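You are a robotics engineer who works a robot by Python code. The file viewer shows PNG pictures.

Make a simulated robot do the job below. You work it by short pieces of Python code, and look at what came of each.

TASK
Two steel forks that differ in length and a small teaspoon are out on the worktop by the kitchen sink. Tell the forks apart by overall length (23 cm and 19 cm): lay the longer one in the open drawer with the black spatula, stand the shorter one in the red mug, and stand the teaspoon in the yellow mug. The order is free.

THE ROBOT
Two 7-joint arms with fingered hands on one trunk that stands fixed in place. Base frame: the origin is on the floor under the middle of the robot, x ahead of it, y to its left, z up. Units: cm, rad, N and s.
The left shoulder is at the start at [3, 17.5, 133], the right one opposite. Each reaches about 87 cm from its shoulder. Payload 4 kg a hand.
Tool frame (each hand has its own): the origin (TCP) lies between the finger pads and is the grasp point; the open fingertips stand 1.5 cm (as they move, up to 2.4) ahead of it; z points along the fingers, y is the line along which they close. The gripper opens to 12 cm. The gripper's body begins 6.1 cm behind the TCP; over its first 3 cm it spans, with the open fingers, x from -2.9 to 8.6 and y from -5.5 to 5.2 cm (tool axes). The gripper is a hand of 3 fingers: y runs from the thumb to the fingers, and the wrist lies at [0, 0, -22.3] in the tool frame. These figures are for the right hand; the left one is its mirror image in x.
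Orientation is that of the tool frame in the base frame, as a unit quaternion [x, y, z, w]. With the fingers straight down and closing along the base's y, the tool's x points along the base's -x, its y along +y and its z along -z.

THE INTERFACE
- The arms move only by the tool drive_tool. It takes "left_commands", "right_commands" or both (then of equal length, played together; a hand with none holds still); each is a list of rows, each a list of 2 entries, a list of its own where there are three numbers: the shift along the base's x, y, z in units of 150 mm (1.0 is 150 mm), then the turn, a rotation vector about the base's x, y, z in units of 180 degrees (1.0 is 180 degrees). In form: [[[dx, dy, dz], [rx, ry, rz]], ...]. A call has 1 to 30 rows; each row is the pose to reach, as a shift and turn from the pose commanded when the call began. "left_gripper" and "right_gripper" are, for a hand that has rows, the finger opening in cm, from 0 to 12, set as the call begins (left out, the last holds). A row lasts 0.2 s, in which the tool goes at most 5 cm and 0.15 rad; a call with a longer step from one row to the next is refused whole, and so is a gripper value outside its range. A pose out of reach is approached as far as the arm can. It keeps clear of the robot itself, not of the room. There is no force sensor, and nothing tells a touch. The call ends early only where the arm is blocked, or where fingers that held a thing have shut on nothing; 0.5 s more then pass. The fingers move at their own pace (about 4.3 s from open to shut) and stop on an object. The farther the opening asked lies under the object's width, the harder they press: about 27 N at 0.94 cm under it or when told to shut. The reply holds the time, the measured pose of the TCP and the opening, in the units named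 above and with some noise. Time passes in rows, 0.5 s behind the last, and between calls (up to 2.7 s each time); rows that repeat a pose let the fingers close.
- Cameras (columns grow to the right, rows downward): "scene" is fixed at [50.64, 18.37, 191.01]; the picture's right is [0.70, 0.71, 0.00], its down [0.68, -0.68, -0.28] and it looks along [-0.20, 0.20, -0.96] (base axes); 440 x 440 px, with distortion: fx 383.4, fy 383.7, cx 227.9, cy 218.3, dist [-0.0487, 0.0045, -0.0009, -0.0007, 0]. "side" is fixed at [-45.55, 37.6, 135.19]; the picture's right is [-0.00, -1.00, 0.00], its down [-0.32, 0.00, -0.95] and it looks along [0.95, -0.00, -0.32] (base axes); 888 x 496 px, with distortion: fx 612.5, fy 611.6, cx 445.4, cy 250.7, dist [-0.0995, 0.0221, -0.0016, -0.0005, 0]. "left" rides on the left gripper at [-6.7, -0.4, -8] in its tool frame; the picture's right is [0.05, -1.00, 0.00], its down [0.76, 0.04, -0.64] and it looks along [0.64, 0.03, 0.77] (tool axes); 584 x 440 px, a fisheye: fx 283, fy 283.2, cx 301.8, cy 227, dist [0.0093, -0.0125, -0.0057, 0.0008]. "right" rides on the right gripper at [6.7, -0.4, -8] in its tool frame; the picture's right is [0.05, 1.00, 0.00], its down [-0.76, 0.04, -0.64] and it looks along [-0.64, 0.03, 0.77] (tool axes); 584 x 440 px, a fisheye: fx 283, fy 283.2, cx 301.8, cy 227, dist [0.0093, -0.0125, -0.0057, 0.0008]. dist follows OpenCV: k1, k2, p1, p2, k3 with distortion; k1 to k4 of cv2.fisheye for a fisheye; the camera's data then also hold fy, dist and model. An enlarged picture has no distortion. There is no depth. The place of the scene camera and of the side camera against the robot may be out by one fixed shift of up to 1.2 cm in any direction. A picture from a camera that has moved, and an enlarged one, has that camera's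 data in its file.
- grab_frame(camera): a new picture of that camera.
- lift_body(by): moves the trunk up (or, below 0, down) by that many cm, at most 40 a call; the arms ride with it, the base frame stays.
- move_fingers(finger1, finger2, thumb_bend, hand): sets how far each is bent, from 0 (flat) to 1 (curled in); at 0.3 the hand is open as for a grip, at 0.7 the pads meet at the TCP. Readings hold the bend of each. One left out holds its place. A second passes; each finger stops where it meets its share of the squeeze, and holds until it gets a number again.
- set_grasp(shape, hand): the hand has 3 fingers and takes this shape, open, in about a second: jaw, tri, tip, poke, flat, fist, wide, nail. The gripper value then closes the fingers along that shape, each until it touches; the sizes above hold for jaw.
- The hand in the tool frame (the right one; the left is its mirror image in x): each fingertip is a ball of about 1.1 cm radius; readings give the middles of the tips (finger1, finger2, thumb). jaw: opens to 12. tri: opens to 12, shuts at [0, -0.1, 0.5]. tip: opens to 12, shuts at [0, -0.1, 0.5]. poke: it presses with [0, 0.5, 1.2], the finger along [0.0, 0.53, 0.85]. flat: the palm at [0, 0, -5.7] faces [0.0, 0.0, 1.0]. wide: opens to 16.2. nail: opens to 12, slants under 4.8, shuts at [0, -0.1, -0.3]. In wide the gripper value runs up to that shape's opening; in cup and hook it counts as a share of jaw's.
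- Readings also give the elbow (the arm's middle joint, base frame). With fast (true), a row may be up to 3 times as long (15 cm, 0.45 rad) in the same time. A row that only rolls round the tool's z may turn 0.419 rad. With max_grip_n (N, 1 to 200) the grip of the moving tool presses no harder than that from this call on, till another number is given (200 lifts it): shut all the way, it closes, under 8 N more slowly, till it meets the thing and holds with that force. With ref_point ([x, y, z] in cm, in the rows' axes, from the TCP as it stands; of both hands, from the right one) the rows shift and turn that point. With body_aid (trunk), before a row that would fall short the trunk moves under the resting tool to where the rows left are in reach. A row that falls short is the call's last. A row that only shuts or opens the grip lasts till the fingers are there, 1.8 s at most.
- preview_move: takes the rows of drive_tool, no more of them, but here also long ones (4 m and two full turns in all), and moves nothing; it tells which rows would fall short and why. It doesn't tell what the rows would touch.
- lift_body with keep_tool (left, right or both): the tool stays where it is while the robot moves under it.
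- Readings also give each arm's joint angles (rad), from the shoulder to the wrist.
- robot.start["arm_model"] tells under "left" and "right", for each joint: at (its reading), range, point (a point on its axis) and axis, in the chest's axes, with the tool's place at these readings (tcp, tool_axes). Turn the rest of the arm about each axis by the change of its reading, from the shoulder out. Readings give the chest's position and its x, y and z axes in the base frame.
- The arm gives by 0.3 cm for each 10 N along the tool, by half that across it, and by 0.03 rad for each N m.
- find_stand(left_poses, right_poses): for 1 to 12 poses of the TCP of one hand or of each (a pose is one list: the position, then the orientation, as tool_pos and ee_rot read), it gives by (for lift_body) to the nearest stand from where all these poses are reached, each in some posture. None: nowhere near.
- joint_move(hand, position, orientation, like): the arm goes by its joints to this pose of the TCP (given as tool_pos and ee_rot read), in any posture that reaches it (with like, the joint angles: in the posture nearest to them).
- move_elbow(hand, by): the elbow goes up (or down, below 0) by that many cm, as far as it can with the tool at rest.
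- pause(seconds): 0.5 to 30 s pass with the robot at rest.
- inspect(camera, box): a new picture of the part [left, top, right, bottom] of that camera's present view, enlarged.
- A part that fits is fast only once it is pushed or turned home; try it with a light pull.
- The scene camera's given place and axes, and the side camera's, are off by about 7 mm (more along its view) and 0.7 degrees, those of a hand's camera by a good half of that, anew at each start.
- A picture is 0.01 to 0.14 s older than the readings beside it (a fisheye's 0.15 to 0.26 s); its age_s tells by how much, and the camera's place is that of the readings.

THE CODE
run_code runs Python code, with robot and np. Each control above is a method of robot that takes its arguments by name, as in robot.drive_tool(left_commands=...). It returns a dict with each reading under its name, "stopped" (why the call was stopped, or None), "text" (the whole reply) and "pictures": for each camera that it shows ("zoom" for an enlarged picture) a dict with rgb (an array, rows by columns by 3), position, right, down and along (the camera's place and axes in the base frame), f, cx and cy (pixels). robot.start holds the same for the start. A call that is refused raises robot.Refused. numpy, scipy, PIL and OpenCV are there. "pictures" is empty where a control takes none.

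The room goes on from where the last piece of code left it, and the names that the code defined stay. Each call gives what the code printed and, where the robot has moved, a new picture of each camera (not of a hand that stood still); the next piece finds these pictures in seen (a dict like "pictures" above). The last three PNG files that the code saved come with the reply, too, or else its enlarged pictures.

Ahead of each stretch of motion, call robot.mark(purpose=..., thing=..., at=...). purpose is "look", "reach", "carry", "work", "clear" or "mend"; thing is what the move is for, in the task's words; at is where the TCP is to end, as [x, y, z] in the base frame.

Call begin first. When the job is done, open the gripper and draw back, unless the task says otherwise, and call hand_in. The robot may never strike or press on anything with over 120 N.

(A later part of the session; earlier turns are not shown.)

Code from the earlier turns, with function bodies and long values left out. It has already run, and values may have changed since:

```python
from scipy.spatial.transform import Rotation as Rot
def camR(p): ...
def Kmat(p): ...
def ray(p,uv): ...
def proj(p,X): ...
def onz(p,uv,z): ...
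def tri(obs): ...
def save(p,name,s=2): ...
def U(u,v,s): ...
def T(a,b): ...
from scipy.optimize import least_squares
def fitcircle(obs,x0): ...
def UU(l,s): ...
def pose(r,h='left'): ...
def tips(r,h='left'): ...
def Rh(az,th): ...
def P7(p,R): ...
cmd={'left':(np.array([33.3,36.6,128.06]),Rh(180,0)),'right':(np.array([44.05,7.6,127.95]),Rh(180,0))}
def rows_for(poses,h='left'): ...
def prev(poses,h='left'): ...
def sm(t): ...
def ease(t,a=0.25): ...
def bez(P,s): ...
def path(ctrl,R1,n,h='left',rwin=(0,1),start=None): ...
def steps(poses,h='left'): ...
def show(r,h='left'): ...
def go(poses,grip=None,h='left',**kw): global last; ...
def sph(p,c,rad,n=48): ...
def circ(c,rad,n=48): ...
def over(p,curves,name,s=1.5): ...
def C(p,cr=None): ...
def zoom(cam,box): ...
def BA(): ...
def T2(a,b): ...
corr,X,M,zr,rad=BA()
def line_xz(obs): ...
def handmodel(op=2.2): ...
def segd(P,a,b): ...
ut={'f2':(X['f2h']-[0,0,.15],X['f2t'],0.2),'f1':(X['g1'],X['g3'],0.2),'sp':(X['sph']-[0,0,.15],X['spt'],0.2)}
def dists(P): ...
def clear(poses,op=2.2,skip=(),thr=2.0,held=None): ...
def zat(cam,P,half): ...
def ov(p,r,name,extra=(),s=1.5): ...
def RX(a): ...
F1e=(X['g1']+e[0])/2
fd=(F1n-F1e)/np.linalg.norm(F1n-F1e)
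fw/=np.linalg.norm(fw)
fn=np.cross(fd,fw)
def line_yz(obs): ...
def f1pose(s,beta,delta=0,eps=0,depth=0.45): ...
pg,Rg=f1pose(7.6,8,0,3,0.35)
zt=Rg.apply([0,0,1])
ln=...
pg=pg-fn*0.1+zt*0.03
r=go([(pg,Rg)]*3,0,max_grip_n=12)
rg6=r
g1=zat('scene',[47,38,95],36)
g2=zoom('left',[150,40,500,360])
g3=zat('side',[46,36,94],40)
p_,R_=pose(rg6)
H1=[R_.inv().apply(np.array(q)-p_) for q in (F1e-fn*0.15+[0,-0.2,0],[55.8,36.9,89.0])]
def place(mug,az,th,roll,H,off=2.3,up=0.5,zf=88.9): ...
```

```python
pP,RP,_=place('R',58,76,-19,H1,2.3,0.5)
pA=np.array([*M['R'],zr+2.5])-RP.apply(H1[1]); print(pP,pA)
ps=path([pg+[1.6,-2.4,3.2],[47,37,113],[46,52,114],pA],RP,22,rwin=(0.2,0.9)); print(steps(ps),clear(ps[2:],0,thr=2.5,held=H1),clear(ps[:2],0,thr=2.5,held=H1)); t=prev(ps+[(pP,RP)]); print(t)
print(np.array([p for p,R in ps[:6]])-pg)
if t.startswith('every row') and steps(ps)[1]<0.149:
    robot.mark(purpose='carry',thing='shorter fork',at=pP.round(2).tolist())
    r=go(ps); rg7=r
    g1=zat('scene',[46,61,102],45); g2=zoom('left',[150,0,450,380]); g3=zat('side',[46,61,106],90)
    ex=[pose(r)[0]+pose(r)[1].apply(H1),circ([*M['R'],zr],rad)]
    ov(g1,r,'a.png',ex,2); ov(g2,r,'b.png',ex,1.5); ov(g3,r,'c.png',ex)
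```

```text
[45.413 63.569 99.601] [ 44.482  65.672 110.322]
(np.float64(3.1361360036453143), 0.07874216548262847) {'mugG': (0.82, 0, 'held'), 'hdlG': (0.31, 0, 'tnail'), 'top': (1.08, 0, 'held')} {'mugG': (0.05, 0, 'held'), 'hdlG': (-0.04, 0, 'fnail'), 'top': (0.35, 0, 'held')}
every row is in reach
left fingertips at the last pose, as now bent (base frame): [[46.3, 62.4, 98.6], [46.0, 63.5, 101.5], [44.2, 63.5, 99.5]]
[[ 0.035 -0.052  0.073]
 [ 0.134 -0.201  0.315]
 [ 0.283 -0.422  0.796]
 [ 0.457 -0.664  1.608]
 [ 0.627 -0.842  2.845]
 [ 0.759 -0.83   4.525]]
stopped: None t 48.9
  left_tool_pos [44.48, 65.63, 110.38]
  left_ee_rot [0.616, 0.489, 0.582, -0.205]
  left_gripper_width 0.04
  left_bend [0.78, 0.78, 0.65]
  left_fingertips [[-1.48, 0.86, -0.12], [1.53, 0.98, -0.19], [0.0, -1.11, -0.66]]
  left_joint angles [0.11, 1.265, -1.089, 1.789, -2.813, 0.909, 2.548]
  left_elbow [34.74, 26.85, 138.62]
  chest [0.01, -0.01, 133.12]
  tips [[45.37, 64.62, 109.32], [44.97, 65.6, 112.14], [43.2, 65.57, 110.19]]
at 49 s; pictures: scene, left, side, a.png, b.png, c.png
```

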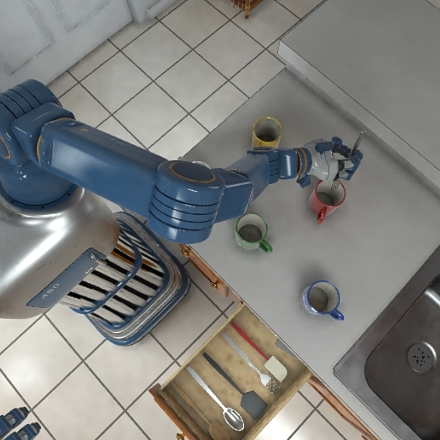

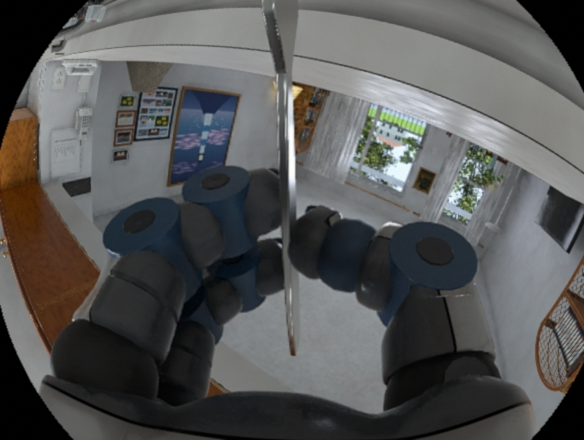

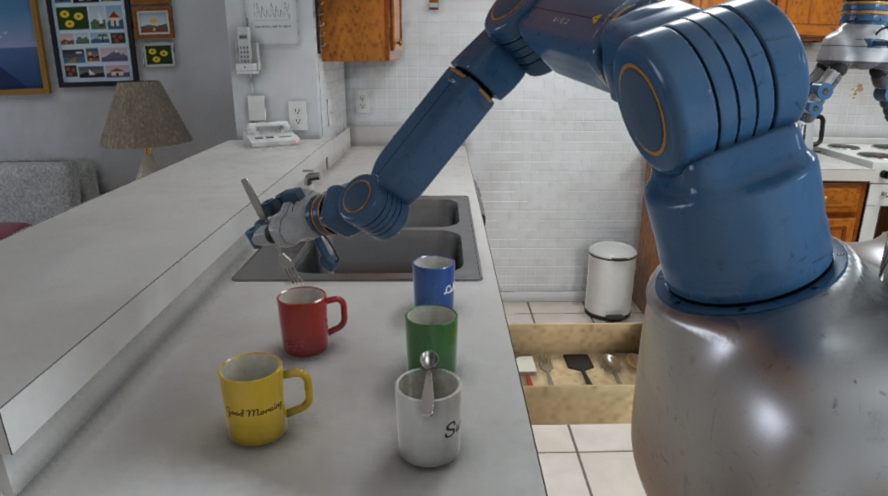

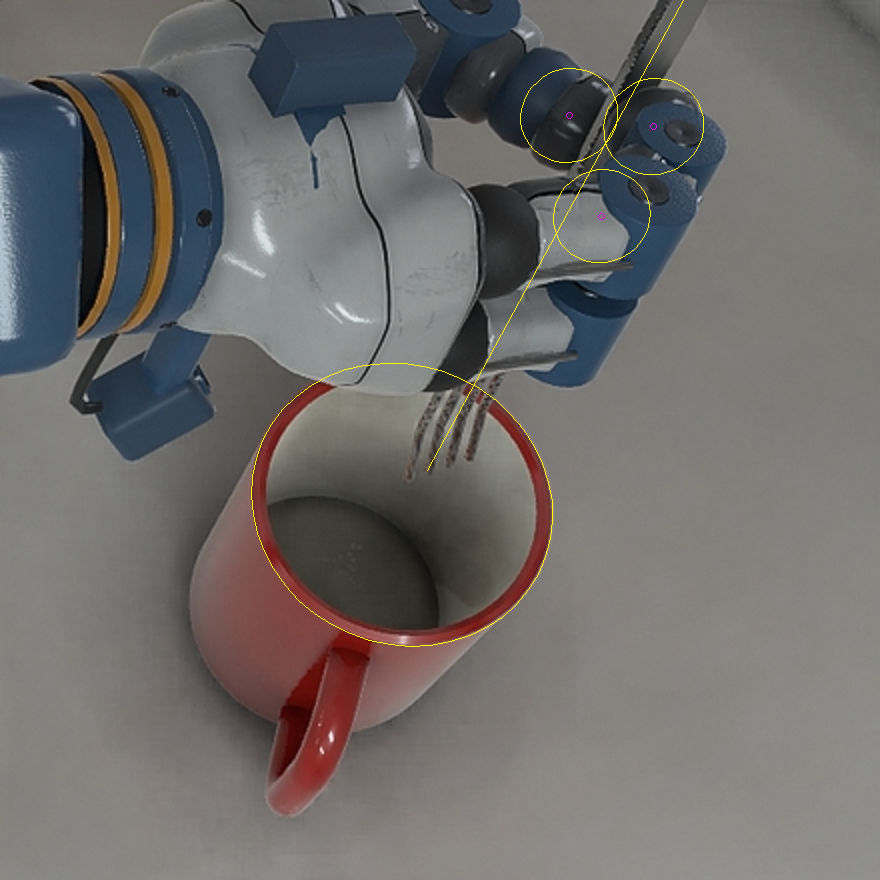

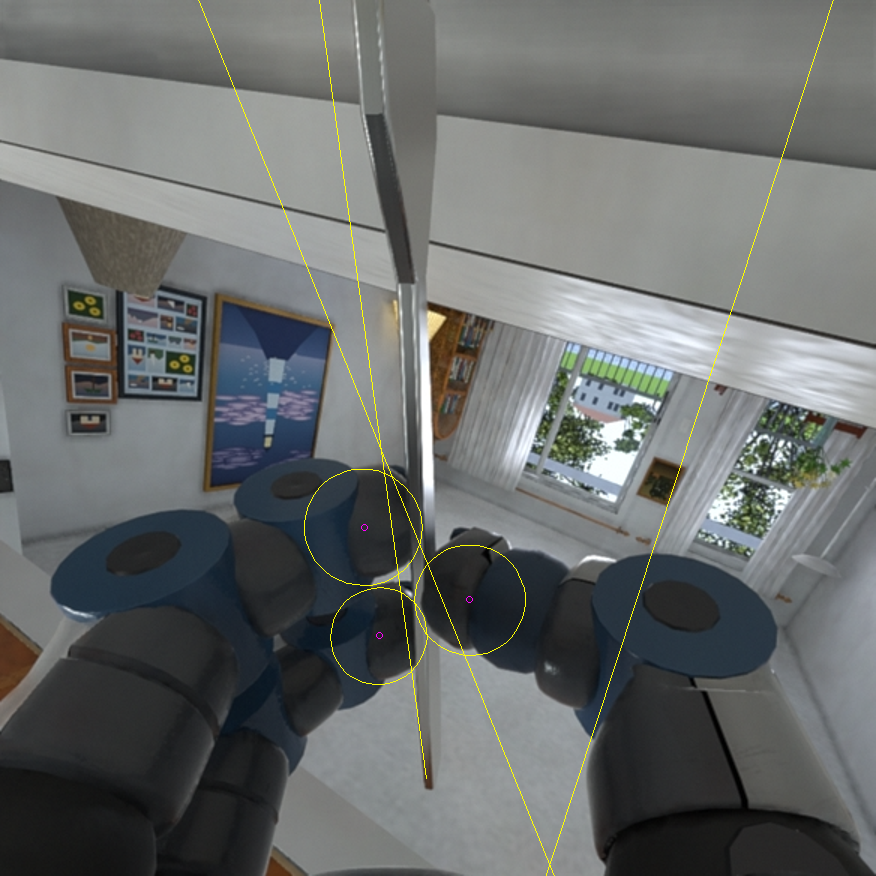

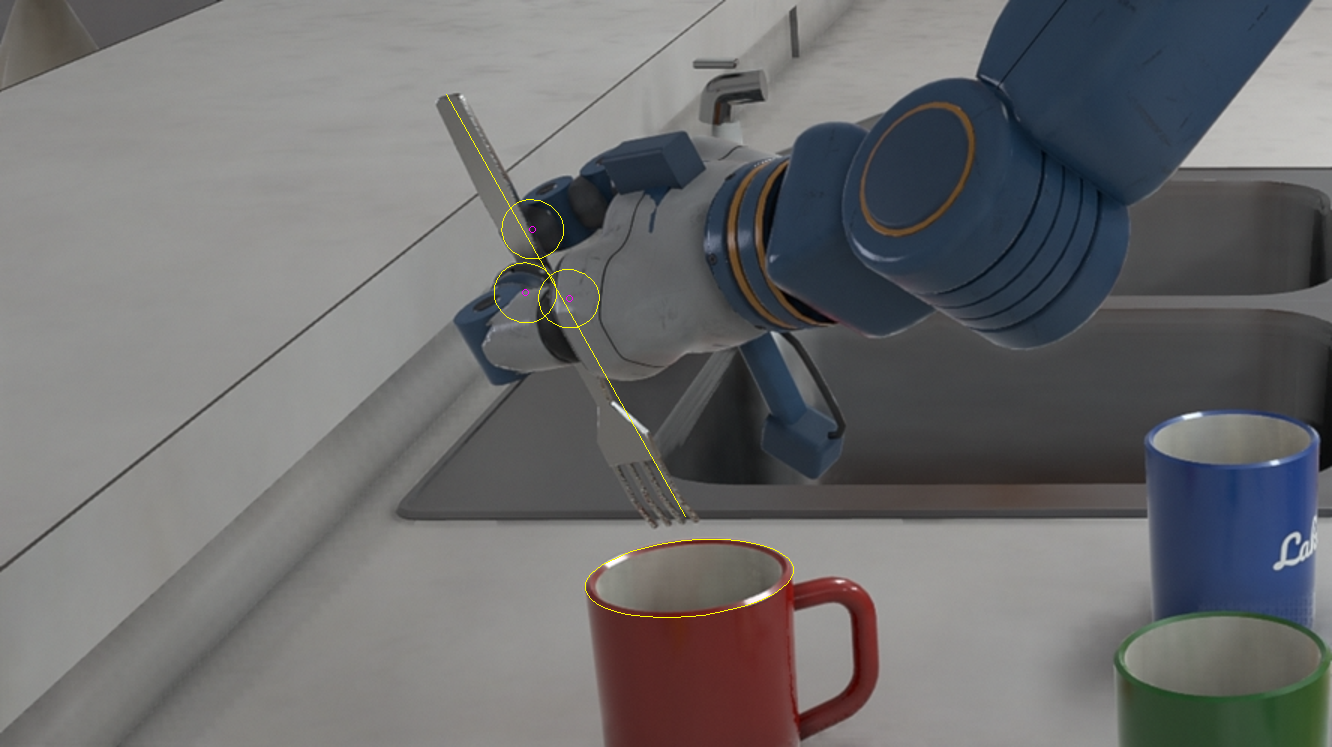

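```python
tt=tri([(C(g1),U(440,471,2)),(C(g3),U(676,524,1.5))]); print(tt, pose(r)[0]+pose(r)[1].apply(H1[1]))
pP2=pP+[0,-0.2,0.08]
ps=path([pP2],RP,8); print(steps(ps),clear(ps,0,thr=2.5,held=H1)); t=prev(ps); print(t)
if t.startswith('every row'):
    r=go(ps); rg8=r
    g1=zat('scene',[46,61,100],40); g3=zat('side',[46,56,100],80)
    ov(g1,r,'a.png',[],2); ov(g3,r,'c.png',[])
```

```text
(array([46.399, 61.533, 99.776]), array([0.026, 0.026])) [ 46.188  61.091 100.17 ]
(np.float64(1.82123157210308), 6.798699777552591e-17) {'mugR': (0.42, 7, 'tring'), 'hdlR': (0.66, 7, 'held'), 'top': (0.78, 7, 'held')}
every row is in reach
left fingertips at the last pose, as now bent (base frame): [[46.3, 62.3, 98.7], [45.9, 63.3, 101.5], [44.2, 63.3, 99.6]]
stopped: None t 50.8
  left_tool_pos [45.48, 63.43, 99.65]
  left_ee_rot [0.618, 0.49, 0.578, -0.207]
  left_gripper_width 0.05
  left_bend [0.78, 0.78, 0.65]
  left_fingertips [[-1.48, 0.86, -0.12], [1.49, 0.91, -0.09], [0.0, -1.11, -0.66]]
  left_joint angles [0.192, 1.51, -0.993, 1.597, -2.599, 0.929, 2.482]
  left_elbow [35.11, 26.12, 129.89]
  chest [0.08, -0.12, 132.92]
  tips [[46.37, 62.42, 98.59], [45.98, 63.51, 101.32], [44.2, 63.37, 99.47]]
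at 51 s; pictures: scene, left, side, a.png, c.png
```

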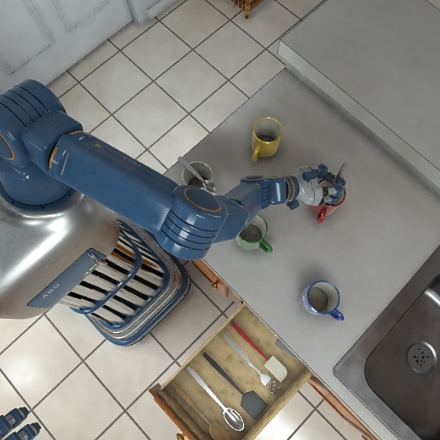

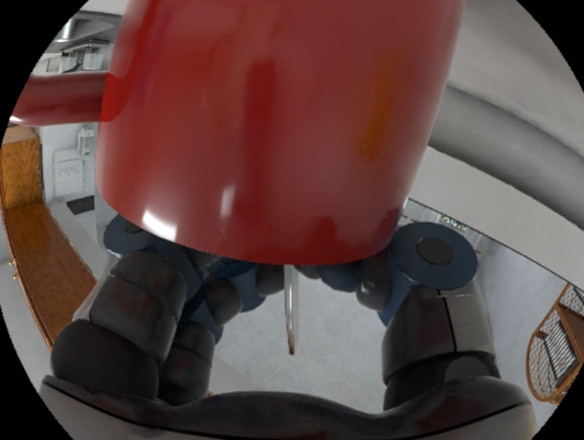

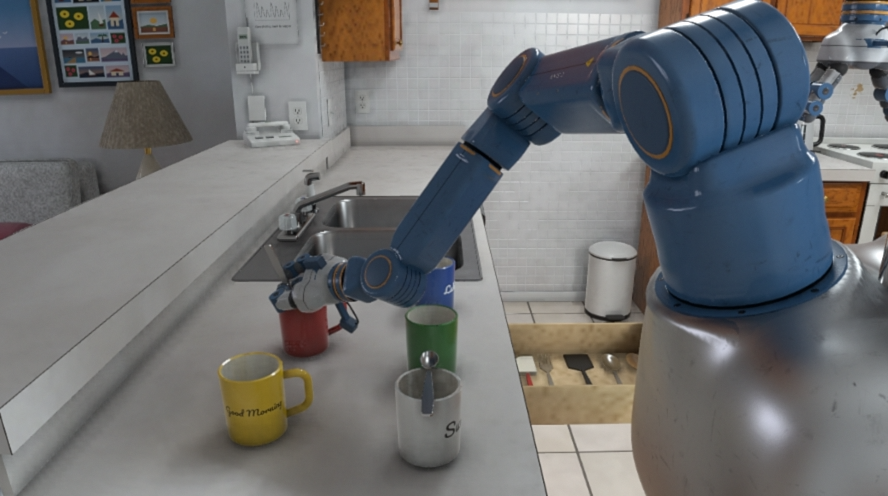

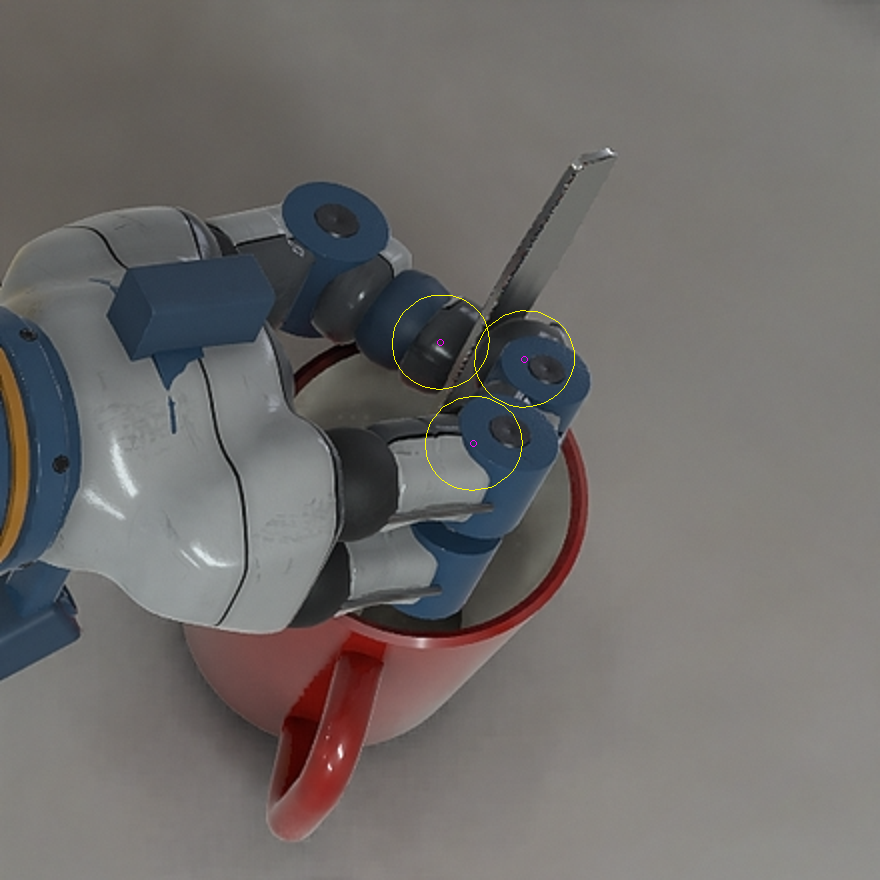

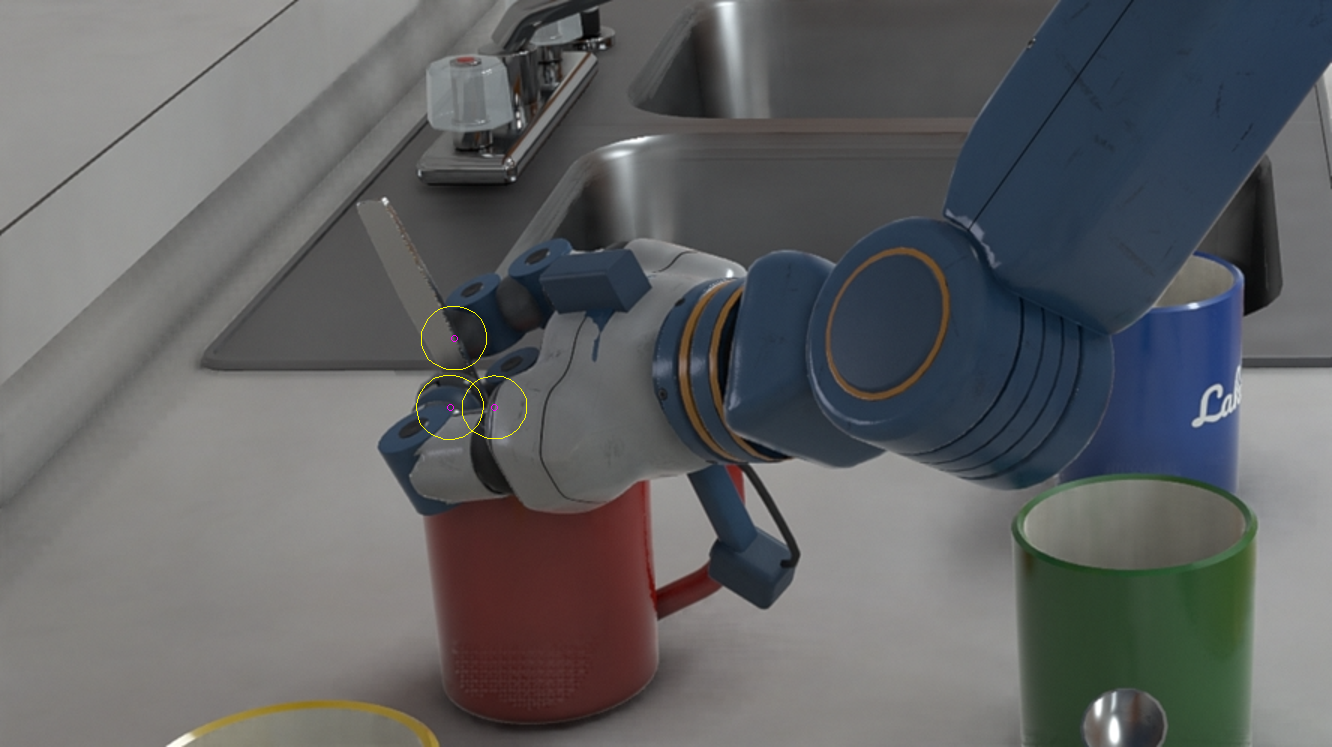

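```python
robot.mark(purpose='clear',thing='shorter fork',at=(pP2-RP.apply([0,0,7])+[0,0,3]).round(2).tolist())
r=go([(pP2+[0,0,0.05*i],RP) for i in range(1,5)],2.2)
g1=zat('scene',[46,61,100],45); g3=zat('side',[46,58,100],80)
ov(g1,r,'a.png',[],2); ov(g3,r,'c.png',[])
```

```text
stopped: None t 52.9
  left_tool_pos [45.39, 63.44, 99.92]
  left_ee_rot [0.619, 0.49, 0.578, -0.206]
  left_gripper_width 2.26
  left_bend [0.74, 0.74, 0.57]
  left_fingertips [[-1.54, 2.04, -0.39], [1.52, 2.09, -0.31], [-0.01, -2.27, -0.54]]
  left_joint angles [0.19, 1.503, -0.995, 1.604, -2.604, 0.929, 2.484]
  left_elbow [35.3, 26.03, 130.16]
  chest [0.07, -0.12, 132.92]
  tips [[47.14, 61.66, 99.24], [46.77, 62.84, 102.04], [43.2, 63.98, 99.34]]
at 53 s; pictures: scene, left, side, a.png, c.png
```

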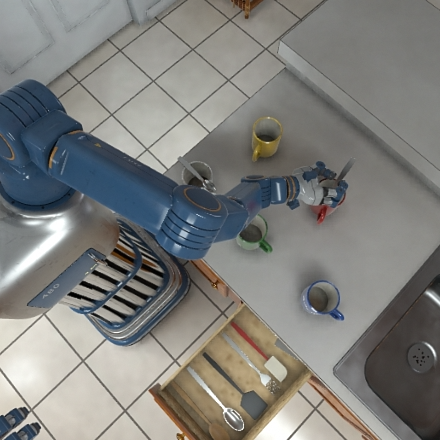

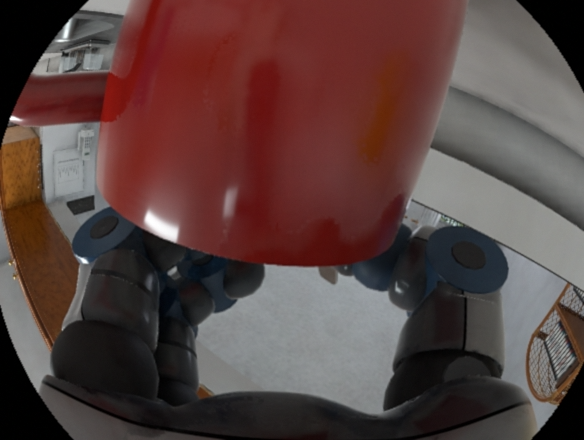

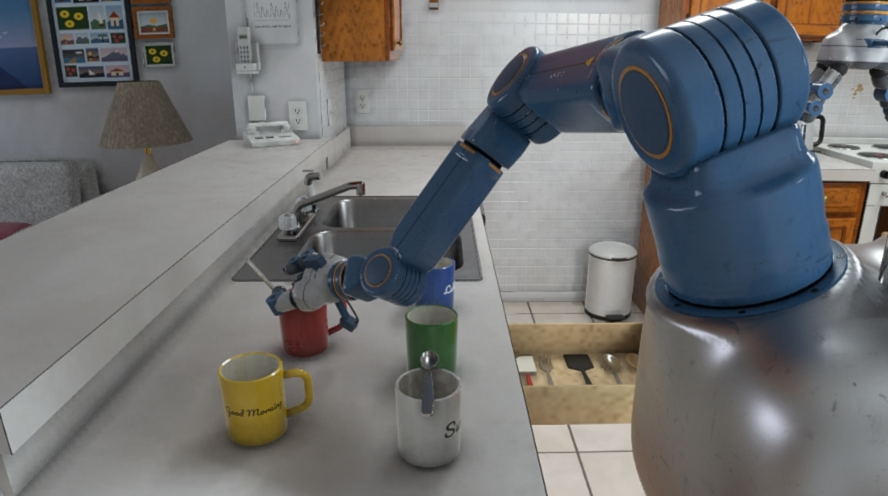

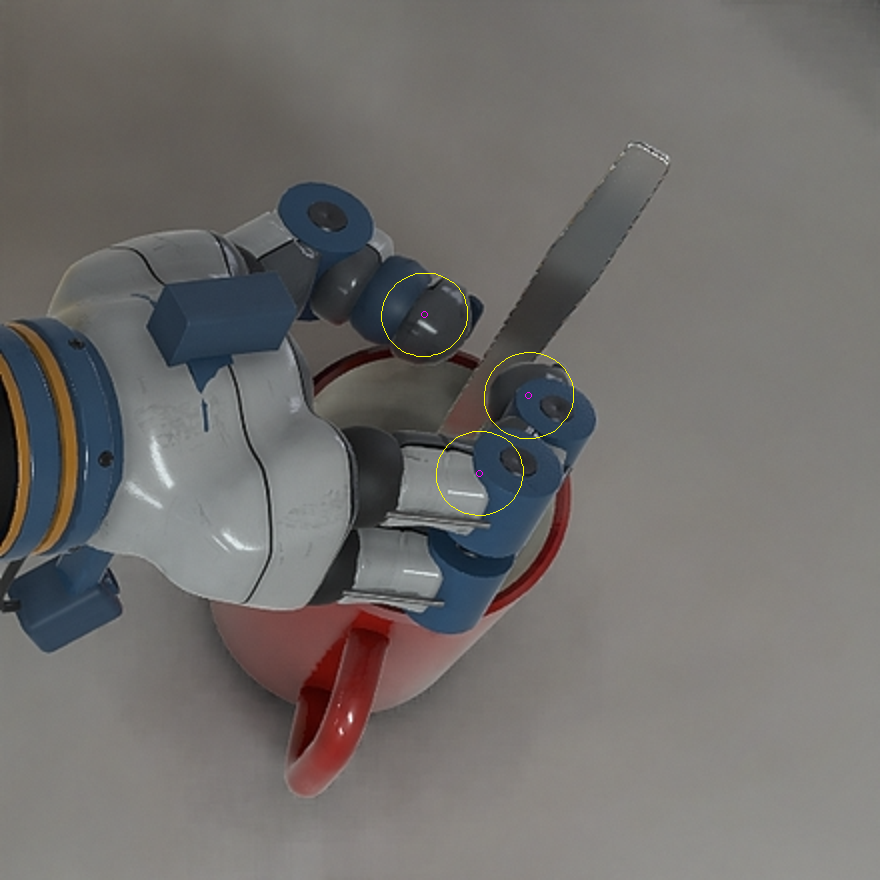

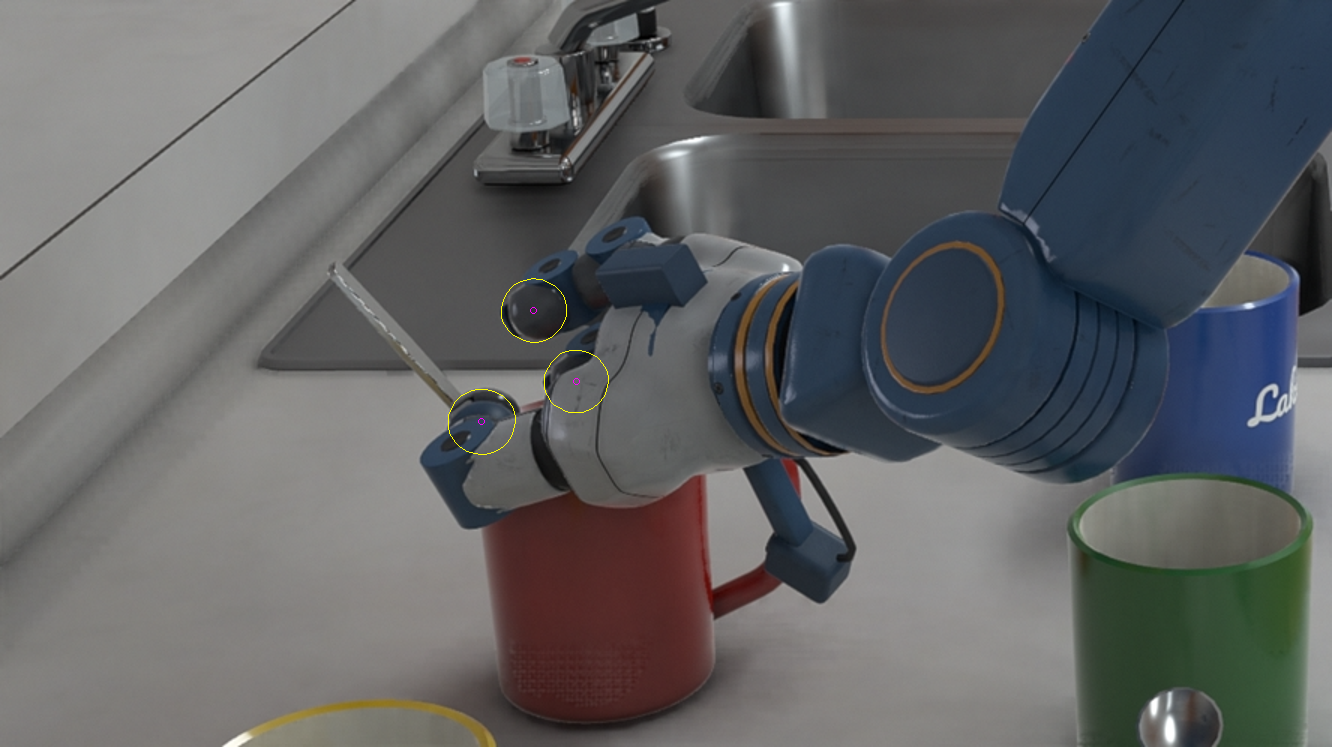

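```python
fe=tri([(C(g1),U(649,153,2)),(C(g3),U(332,269,1.5))]); print(fe)
ut['f1']=(fe[0],np.array([46.2,58.2,89]),0.7)
pR=cmd['left'][0]-RP.apply([0,0,6])+[0,0,9]
for psi in (0,8,15):
    R=Rot.from_rotvec([0,0,np.radians(psi)])*RX(86); g=np.array([13,40.3,97.8])
    print('S1',psi,prev([(pR,RP),([28,44,110],Rot.from_rotvec([0,0,np.radians(psi/2)])*RX(75)),([14,37,106],R),(g-R.apply([0,0,4]),R),(g,R),(g+[0,0,6],R),([22,66,114],Rh(80,76)*Rot.from_rotvec([0,0,-0.33])),([21,65,102],Rh(80,72)*Rot.from_rotvec([0,0,-0.33]))]))
R=Rot.from_rotvec([0,0,np.radians(180)])*RX(86); g=np.array([13,39.6,97.8])
Ra=Rh(30,45); Rb=Rh(0,0)
print('S2',prev([(pR,RP),([28,52,110],Ra),([15,47,108],Rb*Rot.from_rotvec([-0.6,0,0])),(g-R.apply([0,0,4]),R),(g,R),(g+[0,0,6],R),([24,62,114],Rh(-10,75)*Rot.from_rotvec([0,0,np.pi])),([24,62,102],Rh(-10,72)*Rot.from_rotvec([0,0,np.pi]))]))
AM=robot.start['arm_model']['left']
def fk(q,chest=(0,0,132.93)):
    Rm=np.eye(3);t=np.zeros(3);P=[]
    for i in range(7):
        a=np.array(AM['axis'][i]);a/=np.linalg.norm(a);p=np.array(AM['point'][i]);P.append(Rm@p+t)
        Ri=Rot.from_rotvec(a*(q[i]-AM['at'][i])).as_matrix(); t=t+Rm@(p-Ri@p); Rm=Rm@Ri
    return Rm@np.array(AM['tcp'])+t+chest,Rot.from_matrix(Rm@np.array(AM['tool_axes']).T),np.array(P)+chest
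f=fk(r['left_joint angles']); print(f[0],f[1].as_quat(),f[2][3])
sc=dict(seen['scene']);sc['cam']='scene'; sdd=dict(seen['side']);sdd['cam']='side'
print([onz(C(sc),uv,z)[:2] for z in (100,108) for uv in [(120,245),(112,215),(90,182),(100,270)]])
```

```text
(array([ 44.735,  68.97 , 104.287]), array([0.039, 0.039]))
S1 0 left hand would fall short: row 2, 3, 4, 5, 6, 7 (row 2: joint 6, 7 at its end (1 is at the shoulder); short by 1.7 cm and 0.122 rad; another posture of the arm reaches the last pose; with body_aid the robot looks for a place from which the rows are in reach)
left fingertips at the last pose, as now bent (base frame): [[23.3, 64.0, 101.5], [22.5, 65.1, 104.2], [18.7, 64.7, 101.5]]
S1 8 left hand would fall short: row 2, 3, 4, 5, 6, 7 (row 2: joint 6, 7 at its end (1 is at the shoulder); short by 1.8 cm and 0.122 rad; another posture of the arm reaches the last pose; with body_aid the robot looks for a place from which the rows are in reach)
left fingertips at the last pose, as now bent (base frame): [[23.3, 64.0, 101.5], [22.5, 65.1, 104.2], [18.7, 64.7, 101.5]]
S1 15 left hand would fall short: row 2, 3, 4, 5, 6, 7 (row 2: joint 6, 7 at its end (1 is at the shoulder); short by 1.8 cm and 0.122 rad; another posture of the arm reaches the last pose; with body_aid the robot looks for a place from which the rows are in reach)
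left fingertips at the last pose, as now bent (base frame): [[23.3, 64.0, 101.5], [22.5, 65.1, 104.2], [18.7, 64.7, 101.5]]
S2 left hand would fall short: row 2, 3, 4, 5, 6, 7, 8 (row 2: joint 5 at its end (1 is at the shoulder); short by 13.9 cm and 0.803 rad; another posture of the arm reaches the last pose; with body_aid the robot looks for a place from which the rows are in reach)
left fingertips at the last pose, as now bent (base frame): [[24.4, 64.0, 103.6], [23.6, 64.2, 100.8], [23.1, 59.8, 102.2]]
[ 45.332  63.417 100.084] [ 0.618  0.491  0.579 -0.206] [ 35.134  26.297 130.059]
[array([19.371, 13.76 ]), array([12.225, 17.257]), array([ 1.58, 18.89]), array([20.623,  6.416]), array([22.174, 14.175]), array([15.66 , 17.363]), array([ 5.957, 18.851]), array([23.315,  7.481])]
at 53 s; pictures: scene, side
```

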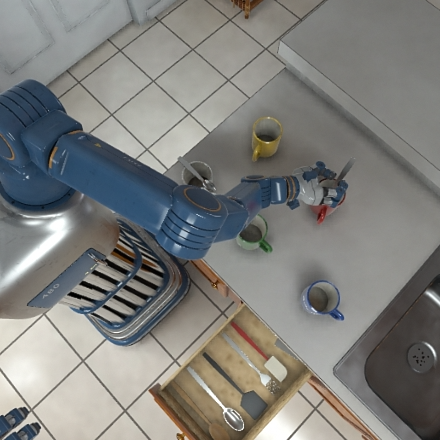

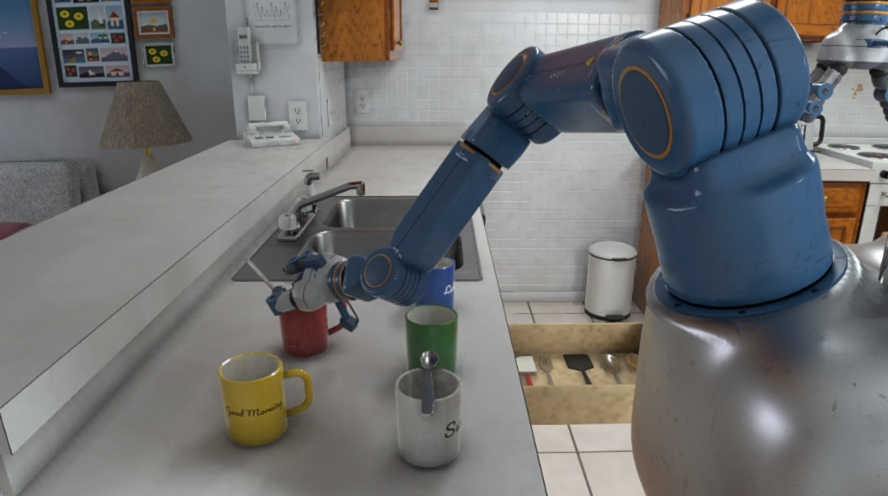

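```python
RNG=np.array(AM['range'])
def ik(p,R,q0,chest=(0,0,132.93),w=0.02):
    def res(q):
        a,b,_=fk(q,chest); return np.concatenate([(a-p)/10,(b*R.inv()).as_rotvec()*3,w*(q-q0)])
    s=least_squares(res,np.clip(q0,RNG[:,0]+.031,RNG[:,1]-.031),bounds=(RNG[:,0]+.03,RNG[:,1]-.03)); return s.x,np.linalg.norm(s.fun[:6])
rng=np.random.default_rng(0)
def allik(p,R,n=30):
    out=[]
    for i in range(n):
        q0=np.array([rng.uniform(-.5,2),rng.uniform(.5,1.9),rng.uniform(-1.3,1.3),1.5,rng.uniform(-2.8,2.8),rng.uniform(-1.8,1.8),rng.uniform(-3,3)])
        q,e_=ik(np.array(p,float),R,q0,w=0.003)
        if e_<0.005: out.append(q)
    return sorted(out,key=lambda q:(np.sign(q[5]),q[2]))
R2=Rot.from_rotvec([0,0,np.radians(180)])*RX(86)
for nm,p,R in [('S2',[13,39.6,97.8],R2),('S1',[13,40.3,97.8],Rot.from_rotvec([0,0,np.radians(12)])*RX(86)),('P2',[24,62,102],Rh(0,72)*Rot.from_rotvec([0,0,np.pi])),('P2b',[24,63,102],Rh(30,72)*Rot.from_rotvec([0,0,np.pi]))]:
    print(nm)
    for q in allik(p,R): print('  ',q.round(2),fk(q)[2][3].round(0))
```

```text
S2
   [ 0.97  1.44 -0.76  1.23 -2.45 -1.98 -0.33] [ 20.  45. 125.]
   [ 0.97  1.44 -0.76  1.23 -2.45 -1.98 -0.33] [ 20.  45. 125.]
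   [ 1.09  1.35 -0.52  1.23 -2.62 -1.89 -0.19] [ 17.  47. 126.]
   [ 1.27  1.29 -0.2   1.23 -2.83 -1.81 -0.01] [ 12.  49. 128.]
   [ 1.27  1.29 -0.2   1.23 -2.83 -1.81 -0.01] [ 12.  49. 128.]
   [ 1.27  1.29 -0.2   1.23 -2.83 -1.81 -0.01] [ 12.  49. 128.]
   [ 1.76  1.41  0.68  1.23  2.83 -1.81  0.54] [ -1.  50. 124.]
   [ 1.76  1.41  0.68  1.23  2.83 -1.81  0.54] [ -1.  50. 124.]
   [ 1.76  1.41  0.68  1.23  2.83 -1.81  0.54] [ -1.  50. 124.]
   [ 1.76  1.41  0.68  1.23  2.83 -1.81  0.54] [ -1.  50. 124.]
   [ 1.78  1.42  0.72  1.23  2.8  -1.82  0.57] [ -2.  49. 124.]
   [ 0.97  1.44 -0.76  1.23  0.69  1.98  2.81] [ 20.  45. 125.]
   [ 0.97  1.44 -0.76  1.23  0.69  1.98  2.81] [ 20.  45. 125.]
   [ 0.97  1.44 -0.76  1.23  0.69  1.98  2.81] [ 20.  45. 125.]
   [ 1.07  1.37 -0.57  1.23  0.56  1.9   2.92] [ 17.  47. 126.]
   [ 1.11  1.34 -0.48  1.23  0.5   1.87  2.97] [ 16.  48. 127.]
   [ 1.11  1.34 -0.48  1.23  0.5   1.87  2.97] [ 16.  48. 127.]
   [ 1.11  1.34 -0.48  1.23  0.5   1.87  2.97] [ 16.  48. 127.]
   [ 1.11  1.34 -0.48  1.23  0.5   1.87  2.97] [ 16.  48. 127.]
   [ 1.11  1.34 -0.48  1.23  0.5   1.87  2.97] [ 16.  48. 127.]
   [ 1.11  1.34 -0.48  1.23  0.5   1.87  2.97] [ 16.  48. 127.]
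   [ 1.44  1.28  0.09  1.23  0.11  1.77 -2.97] [  8.  50. 128.]
   [ 1.44  1.28  0.09  1.23  0.11  1.77 -2.97] [  8.  50. 128.]
   [ 1.44  1.28  0.09  1.23  0.11  1.77 -2.97] [  8.  50. 128.]
   [ 1.56  1.3   0.31  1.23 -0.04  1.77 -2.84] [  4.  50. 127.]
   [ 1.67  1.35  0.51  1.23 -0.18  1.78 -2.71] [  1.  50. 126.]
   [ 1.73  1.39  0.63  1.23 -0.27  1.8  -2.64] [ -0.  50. 125.]
   [ 1.92  1.61  1.09  1.23 -0.61  1.93 -2.34] [ -5.  47. 119.]
   [ 1.95  1.67  1.19  1.23 -0.69  1.98 -2.27] [ -6.  46. 118.]
S1
   [-0.54  2.03 -0.63  2.16  2.14 -0.69  0.46] [ 29.  -1. 121.]
   [-0.36  1.91 -0.57  2.16  1.94 -0.89  0.6 ] [ 32.   4. 123.]
   [-0.34  1.9  -0.56  2.16  1.92 -0.91  0.61] [ 32.   5. 123.]
   [ 0.05  1.71 -0.39  2.16  1.66 -1.35  0.72] [ 35.  18. 125.]
   [ 0.05  1.71 -0.39  2.16  1.66 -1.35  0.72] [ 35.  18. 125.]
   [ 0.24  1.64 -0.28  2.16  1.56 -1.56  0.73] [ 35.  24. 125.]
   [ 0.47  1.59 -0.15  2.16  1.44 -1.81  0.71] [ 32.  31. 124.]
   [ 0.48  1.59 -0.14  2.16  1.44 -1.83  0.71] [ 32.  31. 124.]
   [ 0.62  1.57 -0.05  2.16  1.36 -1.98  0.69] [ 30.  35. 123.]
   [ 0.62  1.57 -0.05  2.16  1.36 -1.98  0.69] [ 30.  35. 123.]
   [-0.18  1.81 -0.5   2.16 -1.34  1.09 -2.46] [ 34.  10. 124.]
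   [-0.16  1.8  -0.49  2.16 -1.36  1.11 -2.46] [ 35.  11. 124.]
   [-0.    1.73 -0.41  2.16 -1.45  1.29 -2.43] [ 35.  16. 125.]
   [ 0.14  1.67 -0.34  2.16 -1.53  1.45 -2.41] [ 35.  21. 125.]
   [ 0.46  1.59 -0.15  2.16 -1.69  1.81 -2.43] [ 32.  30. 124.]
   [ 0.49  1.59 -0.13  2.16 -1.71  1.84 -2.43] [ 32.  31. 124.]
   [ 0.52  1.58 -0.11  2.16 -1.73  1.87 -2.44] [ 32.  32. 123.]
   [ 0.6   1.57 -0.06  2.16 -1.77  1.96 -2.45] [ 30.  34. 123.]
P2
   [ 0.97  1.26 -0.97  1.56 -1.   -1.91  2.  ] [ 19.  47. 131.]
   [ 1.    1.23 -0.9   1.56 -1.06 -1.86  1.97] [ 18.  47. 132.]
   [ 1.02  1.21 -0.88  1.56 -1.09 -1.84  1.96] [ 17.  48. 132.]
   [ 1.24  1.04 -0.5   1.56 -1.36 -1.58  1.86] [ 11.  50. 136.]
   [ 1.29  1.02 -0.42  1.56 -1.41 -1.53  1.85] [ 10.  50. 136.]
   [ 1.32  1.01 -0.38  1.56 -1.43 -1.5   1.85] [  9.  50. 137.]
   [ 1.37  1.   -0.3   1.56 -1.48 -1.46  1.84] [  8.  50. 137.]
   [ 1.47  0.98 -0.15  1.56 -1.57 -1.36  1.84] [  5.  51. 138.]
   [ 1.52  0.97 -0.08  1.56 -1.61 -1.32  1.84] [  4.  51. 138.]
   [ 1.64  0.98  0.1   1.56 -1.72 -1.21  1.85] [  1.  51. 138.]
   [ 1.83  1.01  0.38  1.56 -1.9  -1.04  1.89] [ -3.  50. 137.]
   [ 1.92  1.05  0.52  1.56 -2.01 -0.95  1.94] [ -6.  50. 136.]
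   [ 0.95  1.3  -1.02  1.56  2.19  1.94 -1.12] [ 19.  47. 130.]
   [ 1.26  1.03 -0.46  1.56  1.76  1.56 -1.28] [ 11.  50. 136.]
   [ 1.36  1.   -0.32  1.56  1.67  1.46 -1.3 ] [  8.  50. 137.]
   [ 1.59  0.97  0.02  1.56  1.47  1.25 -1.3 ] [  2.  51. 138.]
   [ 1.89  1.04  0.47  1.56  1.17  0.99 -1.22] [ -5.  50. 136.]
   [ 1.91  1.05  0.51  1.56  1.14  0.96 -1.21] [ -6.  50. 136.]
   [ 2.07  1.15  0.78  1.56  0.87  0.8  -1.08] [-10.  48. 133.]
   [ 2.11  1.19  0.85  1.56  0.78  0.76 -1.02] [-11.  48. 133.]
   [ 2.18  1.27  0.97  1.56  0.59  0.69 -0.9 ] [-13.  47. 131.]
   [ 2.22  1.34  1.08  1.56  0.4   0.65 -0.77] [-14.  46. 129.]
   [ 2.22  1.34  1.08  1.56  0.4   0.65 -0.77] [-14.  46. 129.]
P2b
   [ 0.94  1.09 -0.71  1.93 -0.66 -1.66  1.89] [ 19.  47. 136.]
   [ 1.15  0.97 -0.44  1.93 -0.81 -1.51  1.72] [ 14.  49. 139.]
   [ 1.28  0.93 -0.27  1.93 -0.88 -1.41  1.64] [ 10.  50. 139.]
   [ 1.39  0.92 -0.14  1.93 -0.92 -1.34  1.58] [  8.  50. 140.]
   [ 1.82  0.96  0.39  1.93 -1.08 -1.03  1.36] [ -3.  50. 139.]
   [ 2.08  1.1   0.73  1.93 -1.16 -0.77  1.2 ] [-10.  48. 135.]
   [ 2.22  1.24  0.93  1.93 -1.18 -0.58  1.07] [-14.  46. 132.]
   [ 0.55  2.03 -1.6   1.93 -2.8   1.85 -0.15] [ 27.  30. 113.]
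   [ 0.55  2.03 -1.6   1.93 -2.8   1.85 -0.15] [ 27.  30. 113.]
   [ 0.55  1.99 -1.57  1.93 -2.83  1.87 -0.19] [ 27.  31. 114.]
   [ 0.55  1.99 -1.57  1.93 -2.83  1.87 -0.19] [ 27.  31. 114.]
   [ 0.55  1.99 -1.57  1.93 -2.83  1.87 -0.19] [ 27.  31. 114.]
   [ 0.55  1.99 -1.57  1.93 -2.83  1.87 -0.19] [ 27.  31. 114.]
   [ 0.55  1.99 -1.57  1.93 -2.83  1.87 -0.19] [ 27.  31. 114.]
   [ 0.55  1.99 -1.57  1.93 -2.83  1.87 -0.19] [ 27.  31. 114.]
   [ 1.02  1.04 -0.61  1.93  2.42  1.6  -1.32] [ 17.  48. 137.]
   [ 1.13  0.98 -0.46  1.93  2.34  1.52 -1.41] [ 14.  49. 138.]
   [ 1.16  0.97 -0.43  1.93  2.33  1.5  -1.43] [ 13.  49. 139.]
   [ 1.41  0.91 -0.12  1.93  2.21  1.33 -1.57] [  7.  50. 140.]
   [ 1.54  0.91  0.04  1.93  2.16  1.24 -1.64] [  4.  50. 140.]
   [ 1.68  0.92  0.21  1.93  2.11  1.14 -1.71] [  1.  50. 139.]
   [ 1.7   0.93  0.24  1.93  2.1   1.12 -1.72] [  0.  50. 139.]
   [ 1.88  0.98  0.47  1.93  2.05  0.97 -1.81] [ -5.  50. 138.]
   [ 2.05  1.08  0.69  1.93  1.99  0.8  -1.92] [ -9.  49. 136.]
   [ 2.16  1.17  0.83  1.93  1.97  0.68 -2.  ] [-12.  47. 134.]
   [ 2.22  1.24  0.93  1.93  1.96  0.58 -2.07] [-14.  46. 132.]
at 53 s; pictures: none, as the robot has not moved
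```

```python
qc=np.array(last['left_joint angles'])
pR=cmd['left'][0]-RP.apply([0,0,6])+[0,0,9]
qa,_=ik(pR,RP,qc)
g=np.array([13,39.6,97.8]); ppre=g-R2.apply([0,0,3.5])
qb,_=ik(ppre+[0,0,6],R2,np.array([1.09,1.35,-0.52,1.23,-2.62,-1.89,-0.19])); print(qa,qb,_)
prevq=RP.as_quat()
for t in np.linspace(0,1,11):
    p,R,P=fk(qa*(1-t)+qb*t); qq=R.as_quat(); qq*=np.sign(qq@prevq); prevq=qq
    print(round(t,1),p.round(0),P[5].round(0),R.apply([0,0,1]).round(2),R.apply([1,0,0]).round(2),round(qq@RP.as_quat(),2))
for a in (-10,0,10):
  for b in (0,4,8):
    R=Rot.from_rotvec([0,0,np.radians(180+a)])*RX(90-b)
    for ch in (133,140):
        q,e_=ik(g-R.apply([0,0,2.5]),R,np.array([1.09,1.35,-0.52,1.23,-2.62,-1.89,-0.19]),chest=(0,0,ch)); print(a,b,ch,q.round(2),round(e_,3))
```

```text
[-0.05   1.267 -1.06   2.034 -2.716  1.026  2.545] [ 1.104  1.203 -0.51   1.261 -2.689 -1.977 -0.166] 6.470638911183039e-05
0.0 [ 42.  58. 110.] [ 31.  40. 116.] [ 0.51  0.82 -0.24] [-0.15  0.37  0.92] 1.0
0.1 [ 37.  61. 103.] [ 30.  43. 114.] [ 0.28  0.83 -0.48] [0.12 0.46 0.88] 0.98
0.2 [31. 61. 97.] [ 30.  45. 112.] [ 0.05  0.73 -0.68] [0.36 0.62 0.7 ] 0.93
0.3 [25. 60. 92.] [ 29.  47. 110.] [-0.17  0.54 -0.82] [0.51 0.76 0.4 ] 0.85
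0.4 [20. 56. 89.] [ 27.  50. 109.] [-0.32  0.28 -0.9 ] [0.59 0.8  0.04] 0.75
0.5 [17. 52. 88.] [ 26.  52. 108.] [-0.42 -0.01 -0.91] [ 0.63  0.72 -0.3 ] 0.64
0.6 [14. 48. 88.] [ 24.  55. 107.] [-0.43 -0.32 -0.84] [ 0.66  0.52 -0.53] 0.54
0.7 [13. 45. 90.] [ 22.  58. 106.] [-0.38 -0.59 -0.72] [ 0.74  0.27 -0.62] 0.45
0.8 [13. 42. 94.] [ 19.  60. 106.] [-0.28 -0.8  -0.53] [ 0.85  0.06 -0.53] 0.38
0.9 [13. 42. 98.] [ 16.  63. 105.] [-0.14 -0.94 -0.31] [ 0.95 -0.04 -0.3 ] 0.34
1.0 [ 13.  43. 104.] [ 13.  65. 106.] [ 0.   -1.   -0.07] [1. 0. 0.] 0.31
-10 0 133 [ 1.14  1.39 -0.36  1.04 -2.83 -1.98 -0.09] 0.1
-10 0 140 [ 1.21  1.58 -0.31  0.8  -2.83 -1.98 -0.03] 0.252
-10 4 133 [ 1.07  1.4  -0.52  1.05 -2.73 -1.98 -0.17] 0.0
-10 4 140 [ 1.21  1.58 -0.31  0.76 -2.83 -1.98 -0.03] 0.104
-10 8 133 [ 1.03  1.35 -0.55  1.13 -2.71 -1.9  -0.2 ] 0.0
-10 8 140 [ 1.13  1.59 -0.53  0.77 -2.66 -1.97 -0.12] 0.0
0 0 133 [ 1.3   1.38 -0.19  1.03 -2.83 -1.98  0.02] 0.016
0 0 140 [ 1.34  1.58 -0.16  0.78 -2.83 -1.98  0.06] 0.182
0 4 133 [ 1.13  1.38 -0.52  1.1  -2.62 -1.97 -0.16] 0.0
0 4 140 [ 1.34  1.58 -0.17  0.74 -2.83 -1.98  0.07] 0.037
0 8 133 [ 1.1   1.33 -0.54  1.17 -2.61 -1.89 -0.18] 0.0
0 8 140 [ 1.2   1.56 -0.5   0.83 -2.57 -1.95 -0.09] 0.0
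10 0 133 [ 1.3   1.38 -0.32  1.08 -2.64 -1.98 -0.04] 0.0
10 0 140 [ 1.47  1.59 -0.02  0.75 -2.83 -1.98  0.15] 0.081
10 4 133 [ 1.2   1.36 -0.51  1.16 -2.52 -1.95 -0.15] 0.0
10 4 140 [ 1.35  1.58 -0.32  0.79 -2.59 -1.98  0.02] 0.001
10 8 133 [ 1.17  1.31 -0.53  1.23 -2.52 -1.87 -0.17] 0.0
10 8 140 [ 1.26  1.53 -0.48  0.91 -2.48 -1.91 -0.08] 0.0
at 53 s; pictures: none, as the robot has not moved
```

```python
R2=Rot.from_rotvec([0,0,np.radians(184)])*RX(83)
g=np.array([12.95,39.62,97.75]); ppre=g-R2.apply([0,0,3.0])
qb,e_=ik(ppre,R2,np.array([1.15,1.35,-0.45,1.23,-2.62,-1.89,-0.19])); print(qb,e_)
def swing(n,ctrl,win=(0.08,0.97),dj3=0,dj5=0):
    out=[];Q=[];q=qc.copy()
    for i in range(1,n+1):
        t=i/n; p=bez([cmd['left'][0]]+ctrl,ease(t,0.2)); u=ease(float(np.clip((t-win[0])/(win[1]-win[0]),0,1)),0.15)
        ql=qc*(1-u)+qb*u; ql[2]+=dj3*np.sin(np.pi*u); ql[4]+=dj5*np.sin(np.pi*u)
        def f(x):
            qq=ql.copy(); qq[[0,1,3]]=x; return fk(qq)[0]-p
        x=least_squares(f,q[[0,1,3]]).x; q=ql.copy(); q[[0,1,3]]=x; Q.append(q); out.append((p,fk(q)[1]))
    out[-1]=(np.array(ctrl[-1]),R2); return out,np.array(Q)
ctrl=[cmd['left'][0]+[-4,-7,10],[22,55,110],[12.5,46,106],ppre]
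ps,Q=swing(30,ctrl); print(steps(ps),clear(ps,2.2,thr=4)); print(Q[::3].round(2)); print(np.array([p for p,R in ps])[::3].round(0))
RPl=Rh(10,76)*Rot.from_rotvec([0,0,np.pi+0.3])
tail=[(g,R2),(g+[0,0,4],R2),(np.array([23,62,113.]),RPl),(np.array([23,62,102.]),RPl)]
print(prev(ps)); print(prev(ps[1:8:2]+ps[8:]+tail))
```

```text
[ 1.17   1.325 -0.482  1.152 -2.61  -1.907 -0.137] 3.020025212464296e-05
(np.float64(2.164778912103165), 0.17203078038394748) {'mugG': (3.39, 0, 'wrist'), 'mugR': (0.6, 0, 'tring'), 'hdlR': (2.65, 0, 'fpip'), 'f1': (0.34, 0, 'tnail'), 'mugW': (1.27, 29, 'tnail'), 'sp': (2.0, 29, 'fnail'), 'mugY': (3.06, 29, 'wrist'), 'top': (3.41, 29, 'tpip')}
[[ 0.19  1.5  -1.    1.61 -2.6   0.93  2.48]
 [ 0.12  1.43 -0.99  1.72 -2.6   0.89  2.45]
 [ 0.03  1.14 -0.94  1.91 -2.6   0.6   2.18]
 [ 0.08  0.79 -0.87  2.02 -2.61  0.23  1.84]
 [ 0.25  0.56 -0.8   2.04 -2.61 -0.15  1.49]
 [ 0.48  0.5  -0.73  2.   -2.61 -0.52  1.14]
 [ 0.71  0.6  -0.67  1.88 -2.61 -0.9   0.8 ]
 [ 0.92  0.8  -0.6   1.69 -2.61 -1.27  0.45]
 [ 1.08  1.09 -0.53  1.41 -2.61 -1.65  0.11]
 [ 1.17  1.3  -0.49  1.18 -2.61 -1.89 -0.12]]
[[ 45.  63. 100.]
 [ 44.  62. 102.]
 [ 41.  59. 105.]
 [ 35.  57. 107.]
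 [ 29.  55. 108.]
 [ 24.  52. 107.]
 [ 19.  49. 106.]
 [ 15.  46. 104.]
 [ 13.  44. 101.]
 [ 13.  43.  99.]]
every row is in reach
left fingertips at the last pose, as now bent (base frame): [[11.2, 42.6, 100.3], [14.2, 42.7, 100.3], [12.7, 43.4, 96.0]]
every row is in reach
left fingertips at the last pose, as now bent (base frame): [[22.8, 63.5, 104.2], [22.1, 64.3, 101.4], [22.7, 59.7, 101.6]]
at 53 s; pictures: scene, side
```

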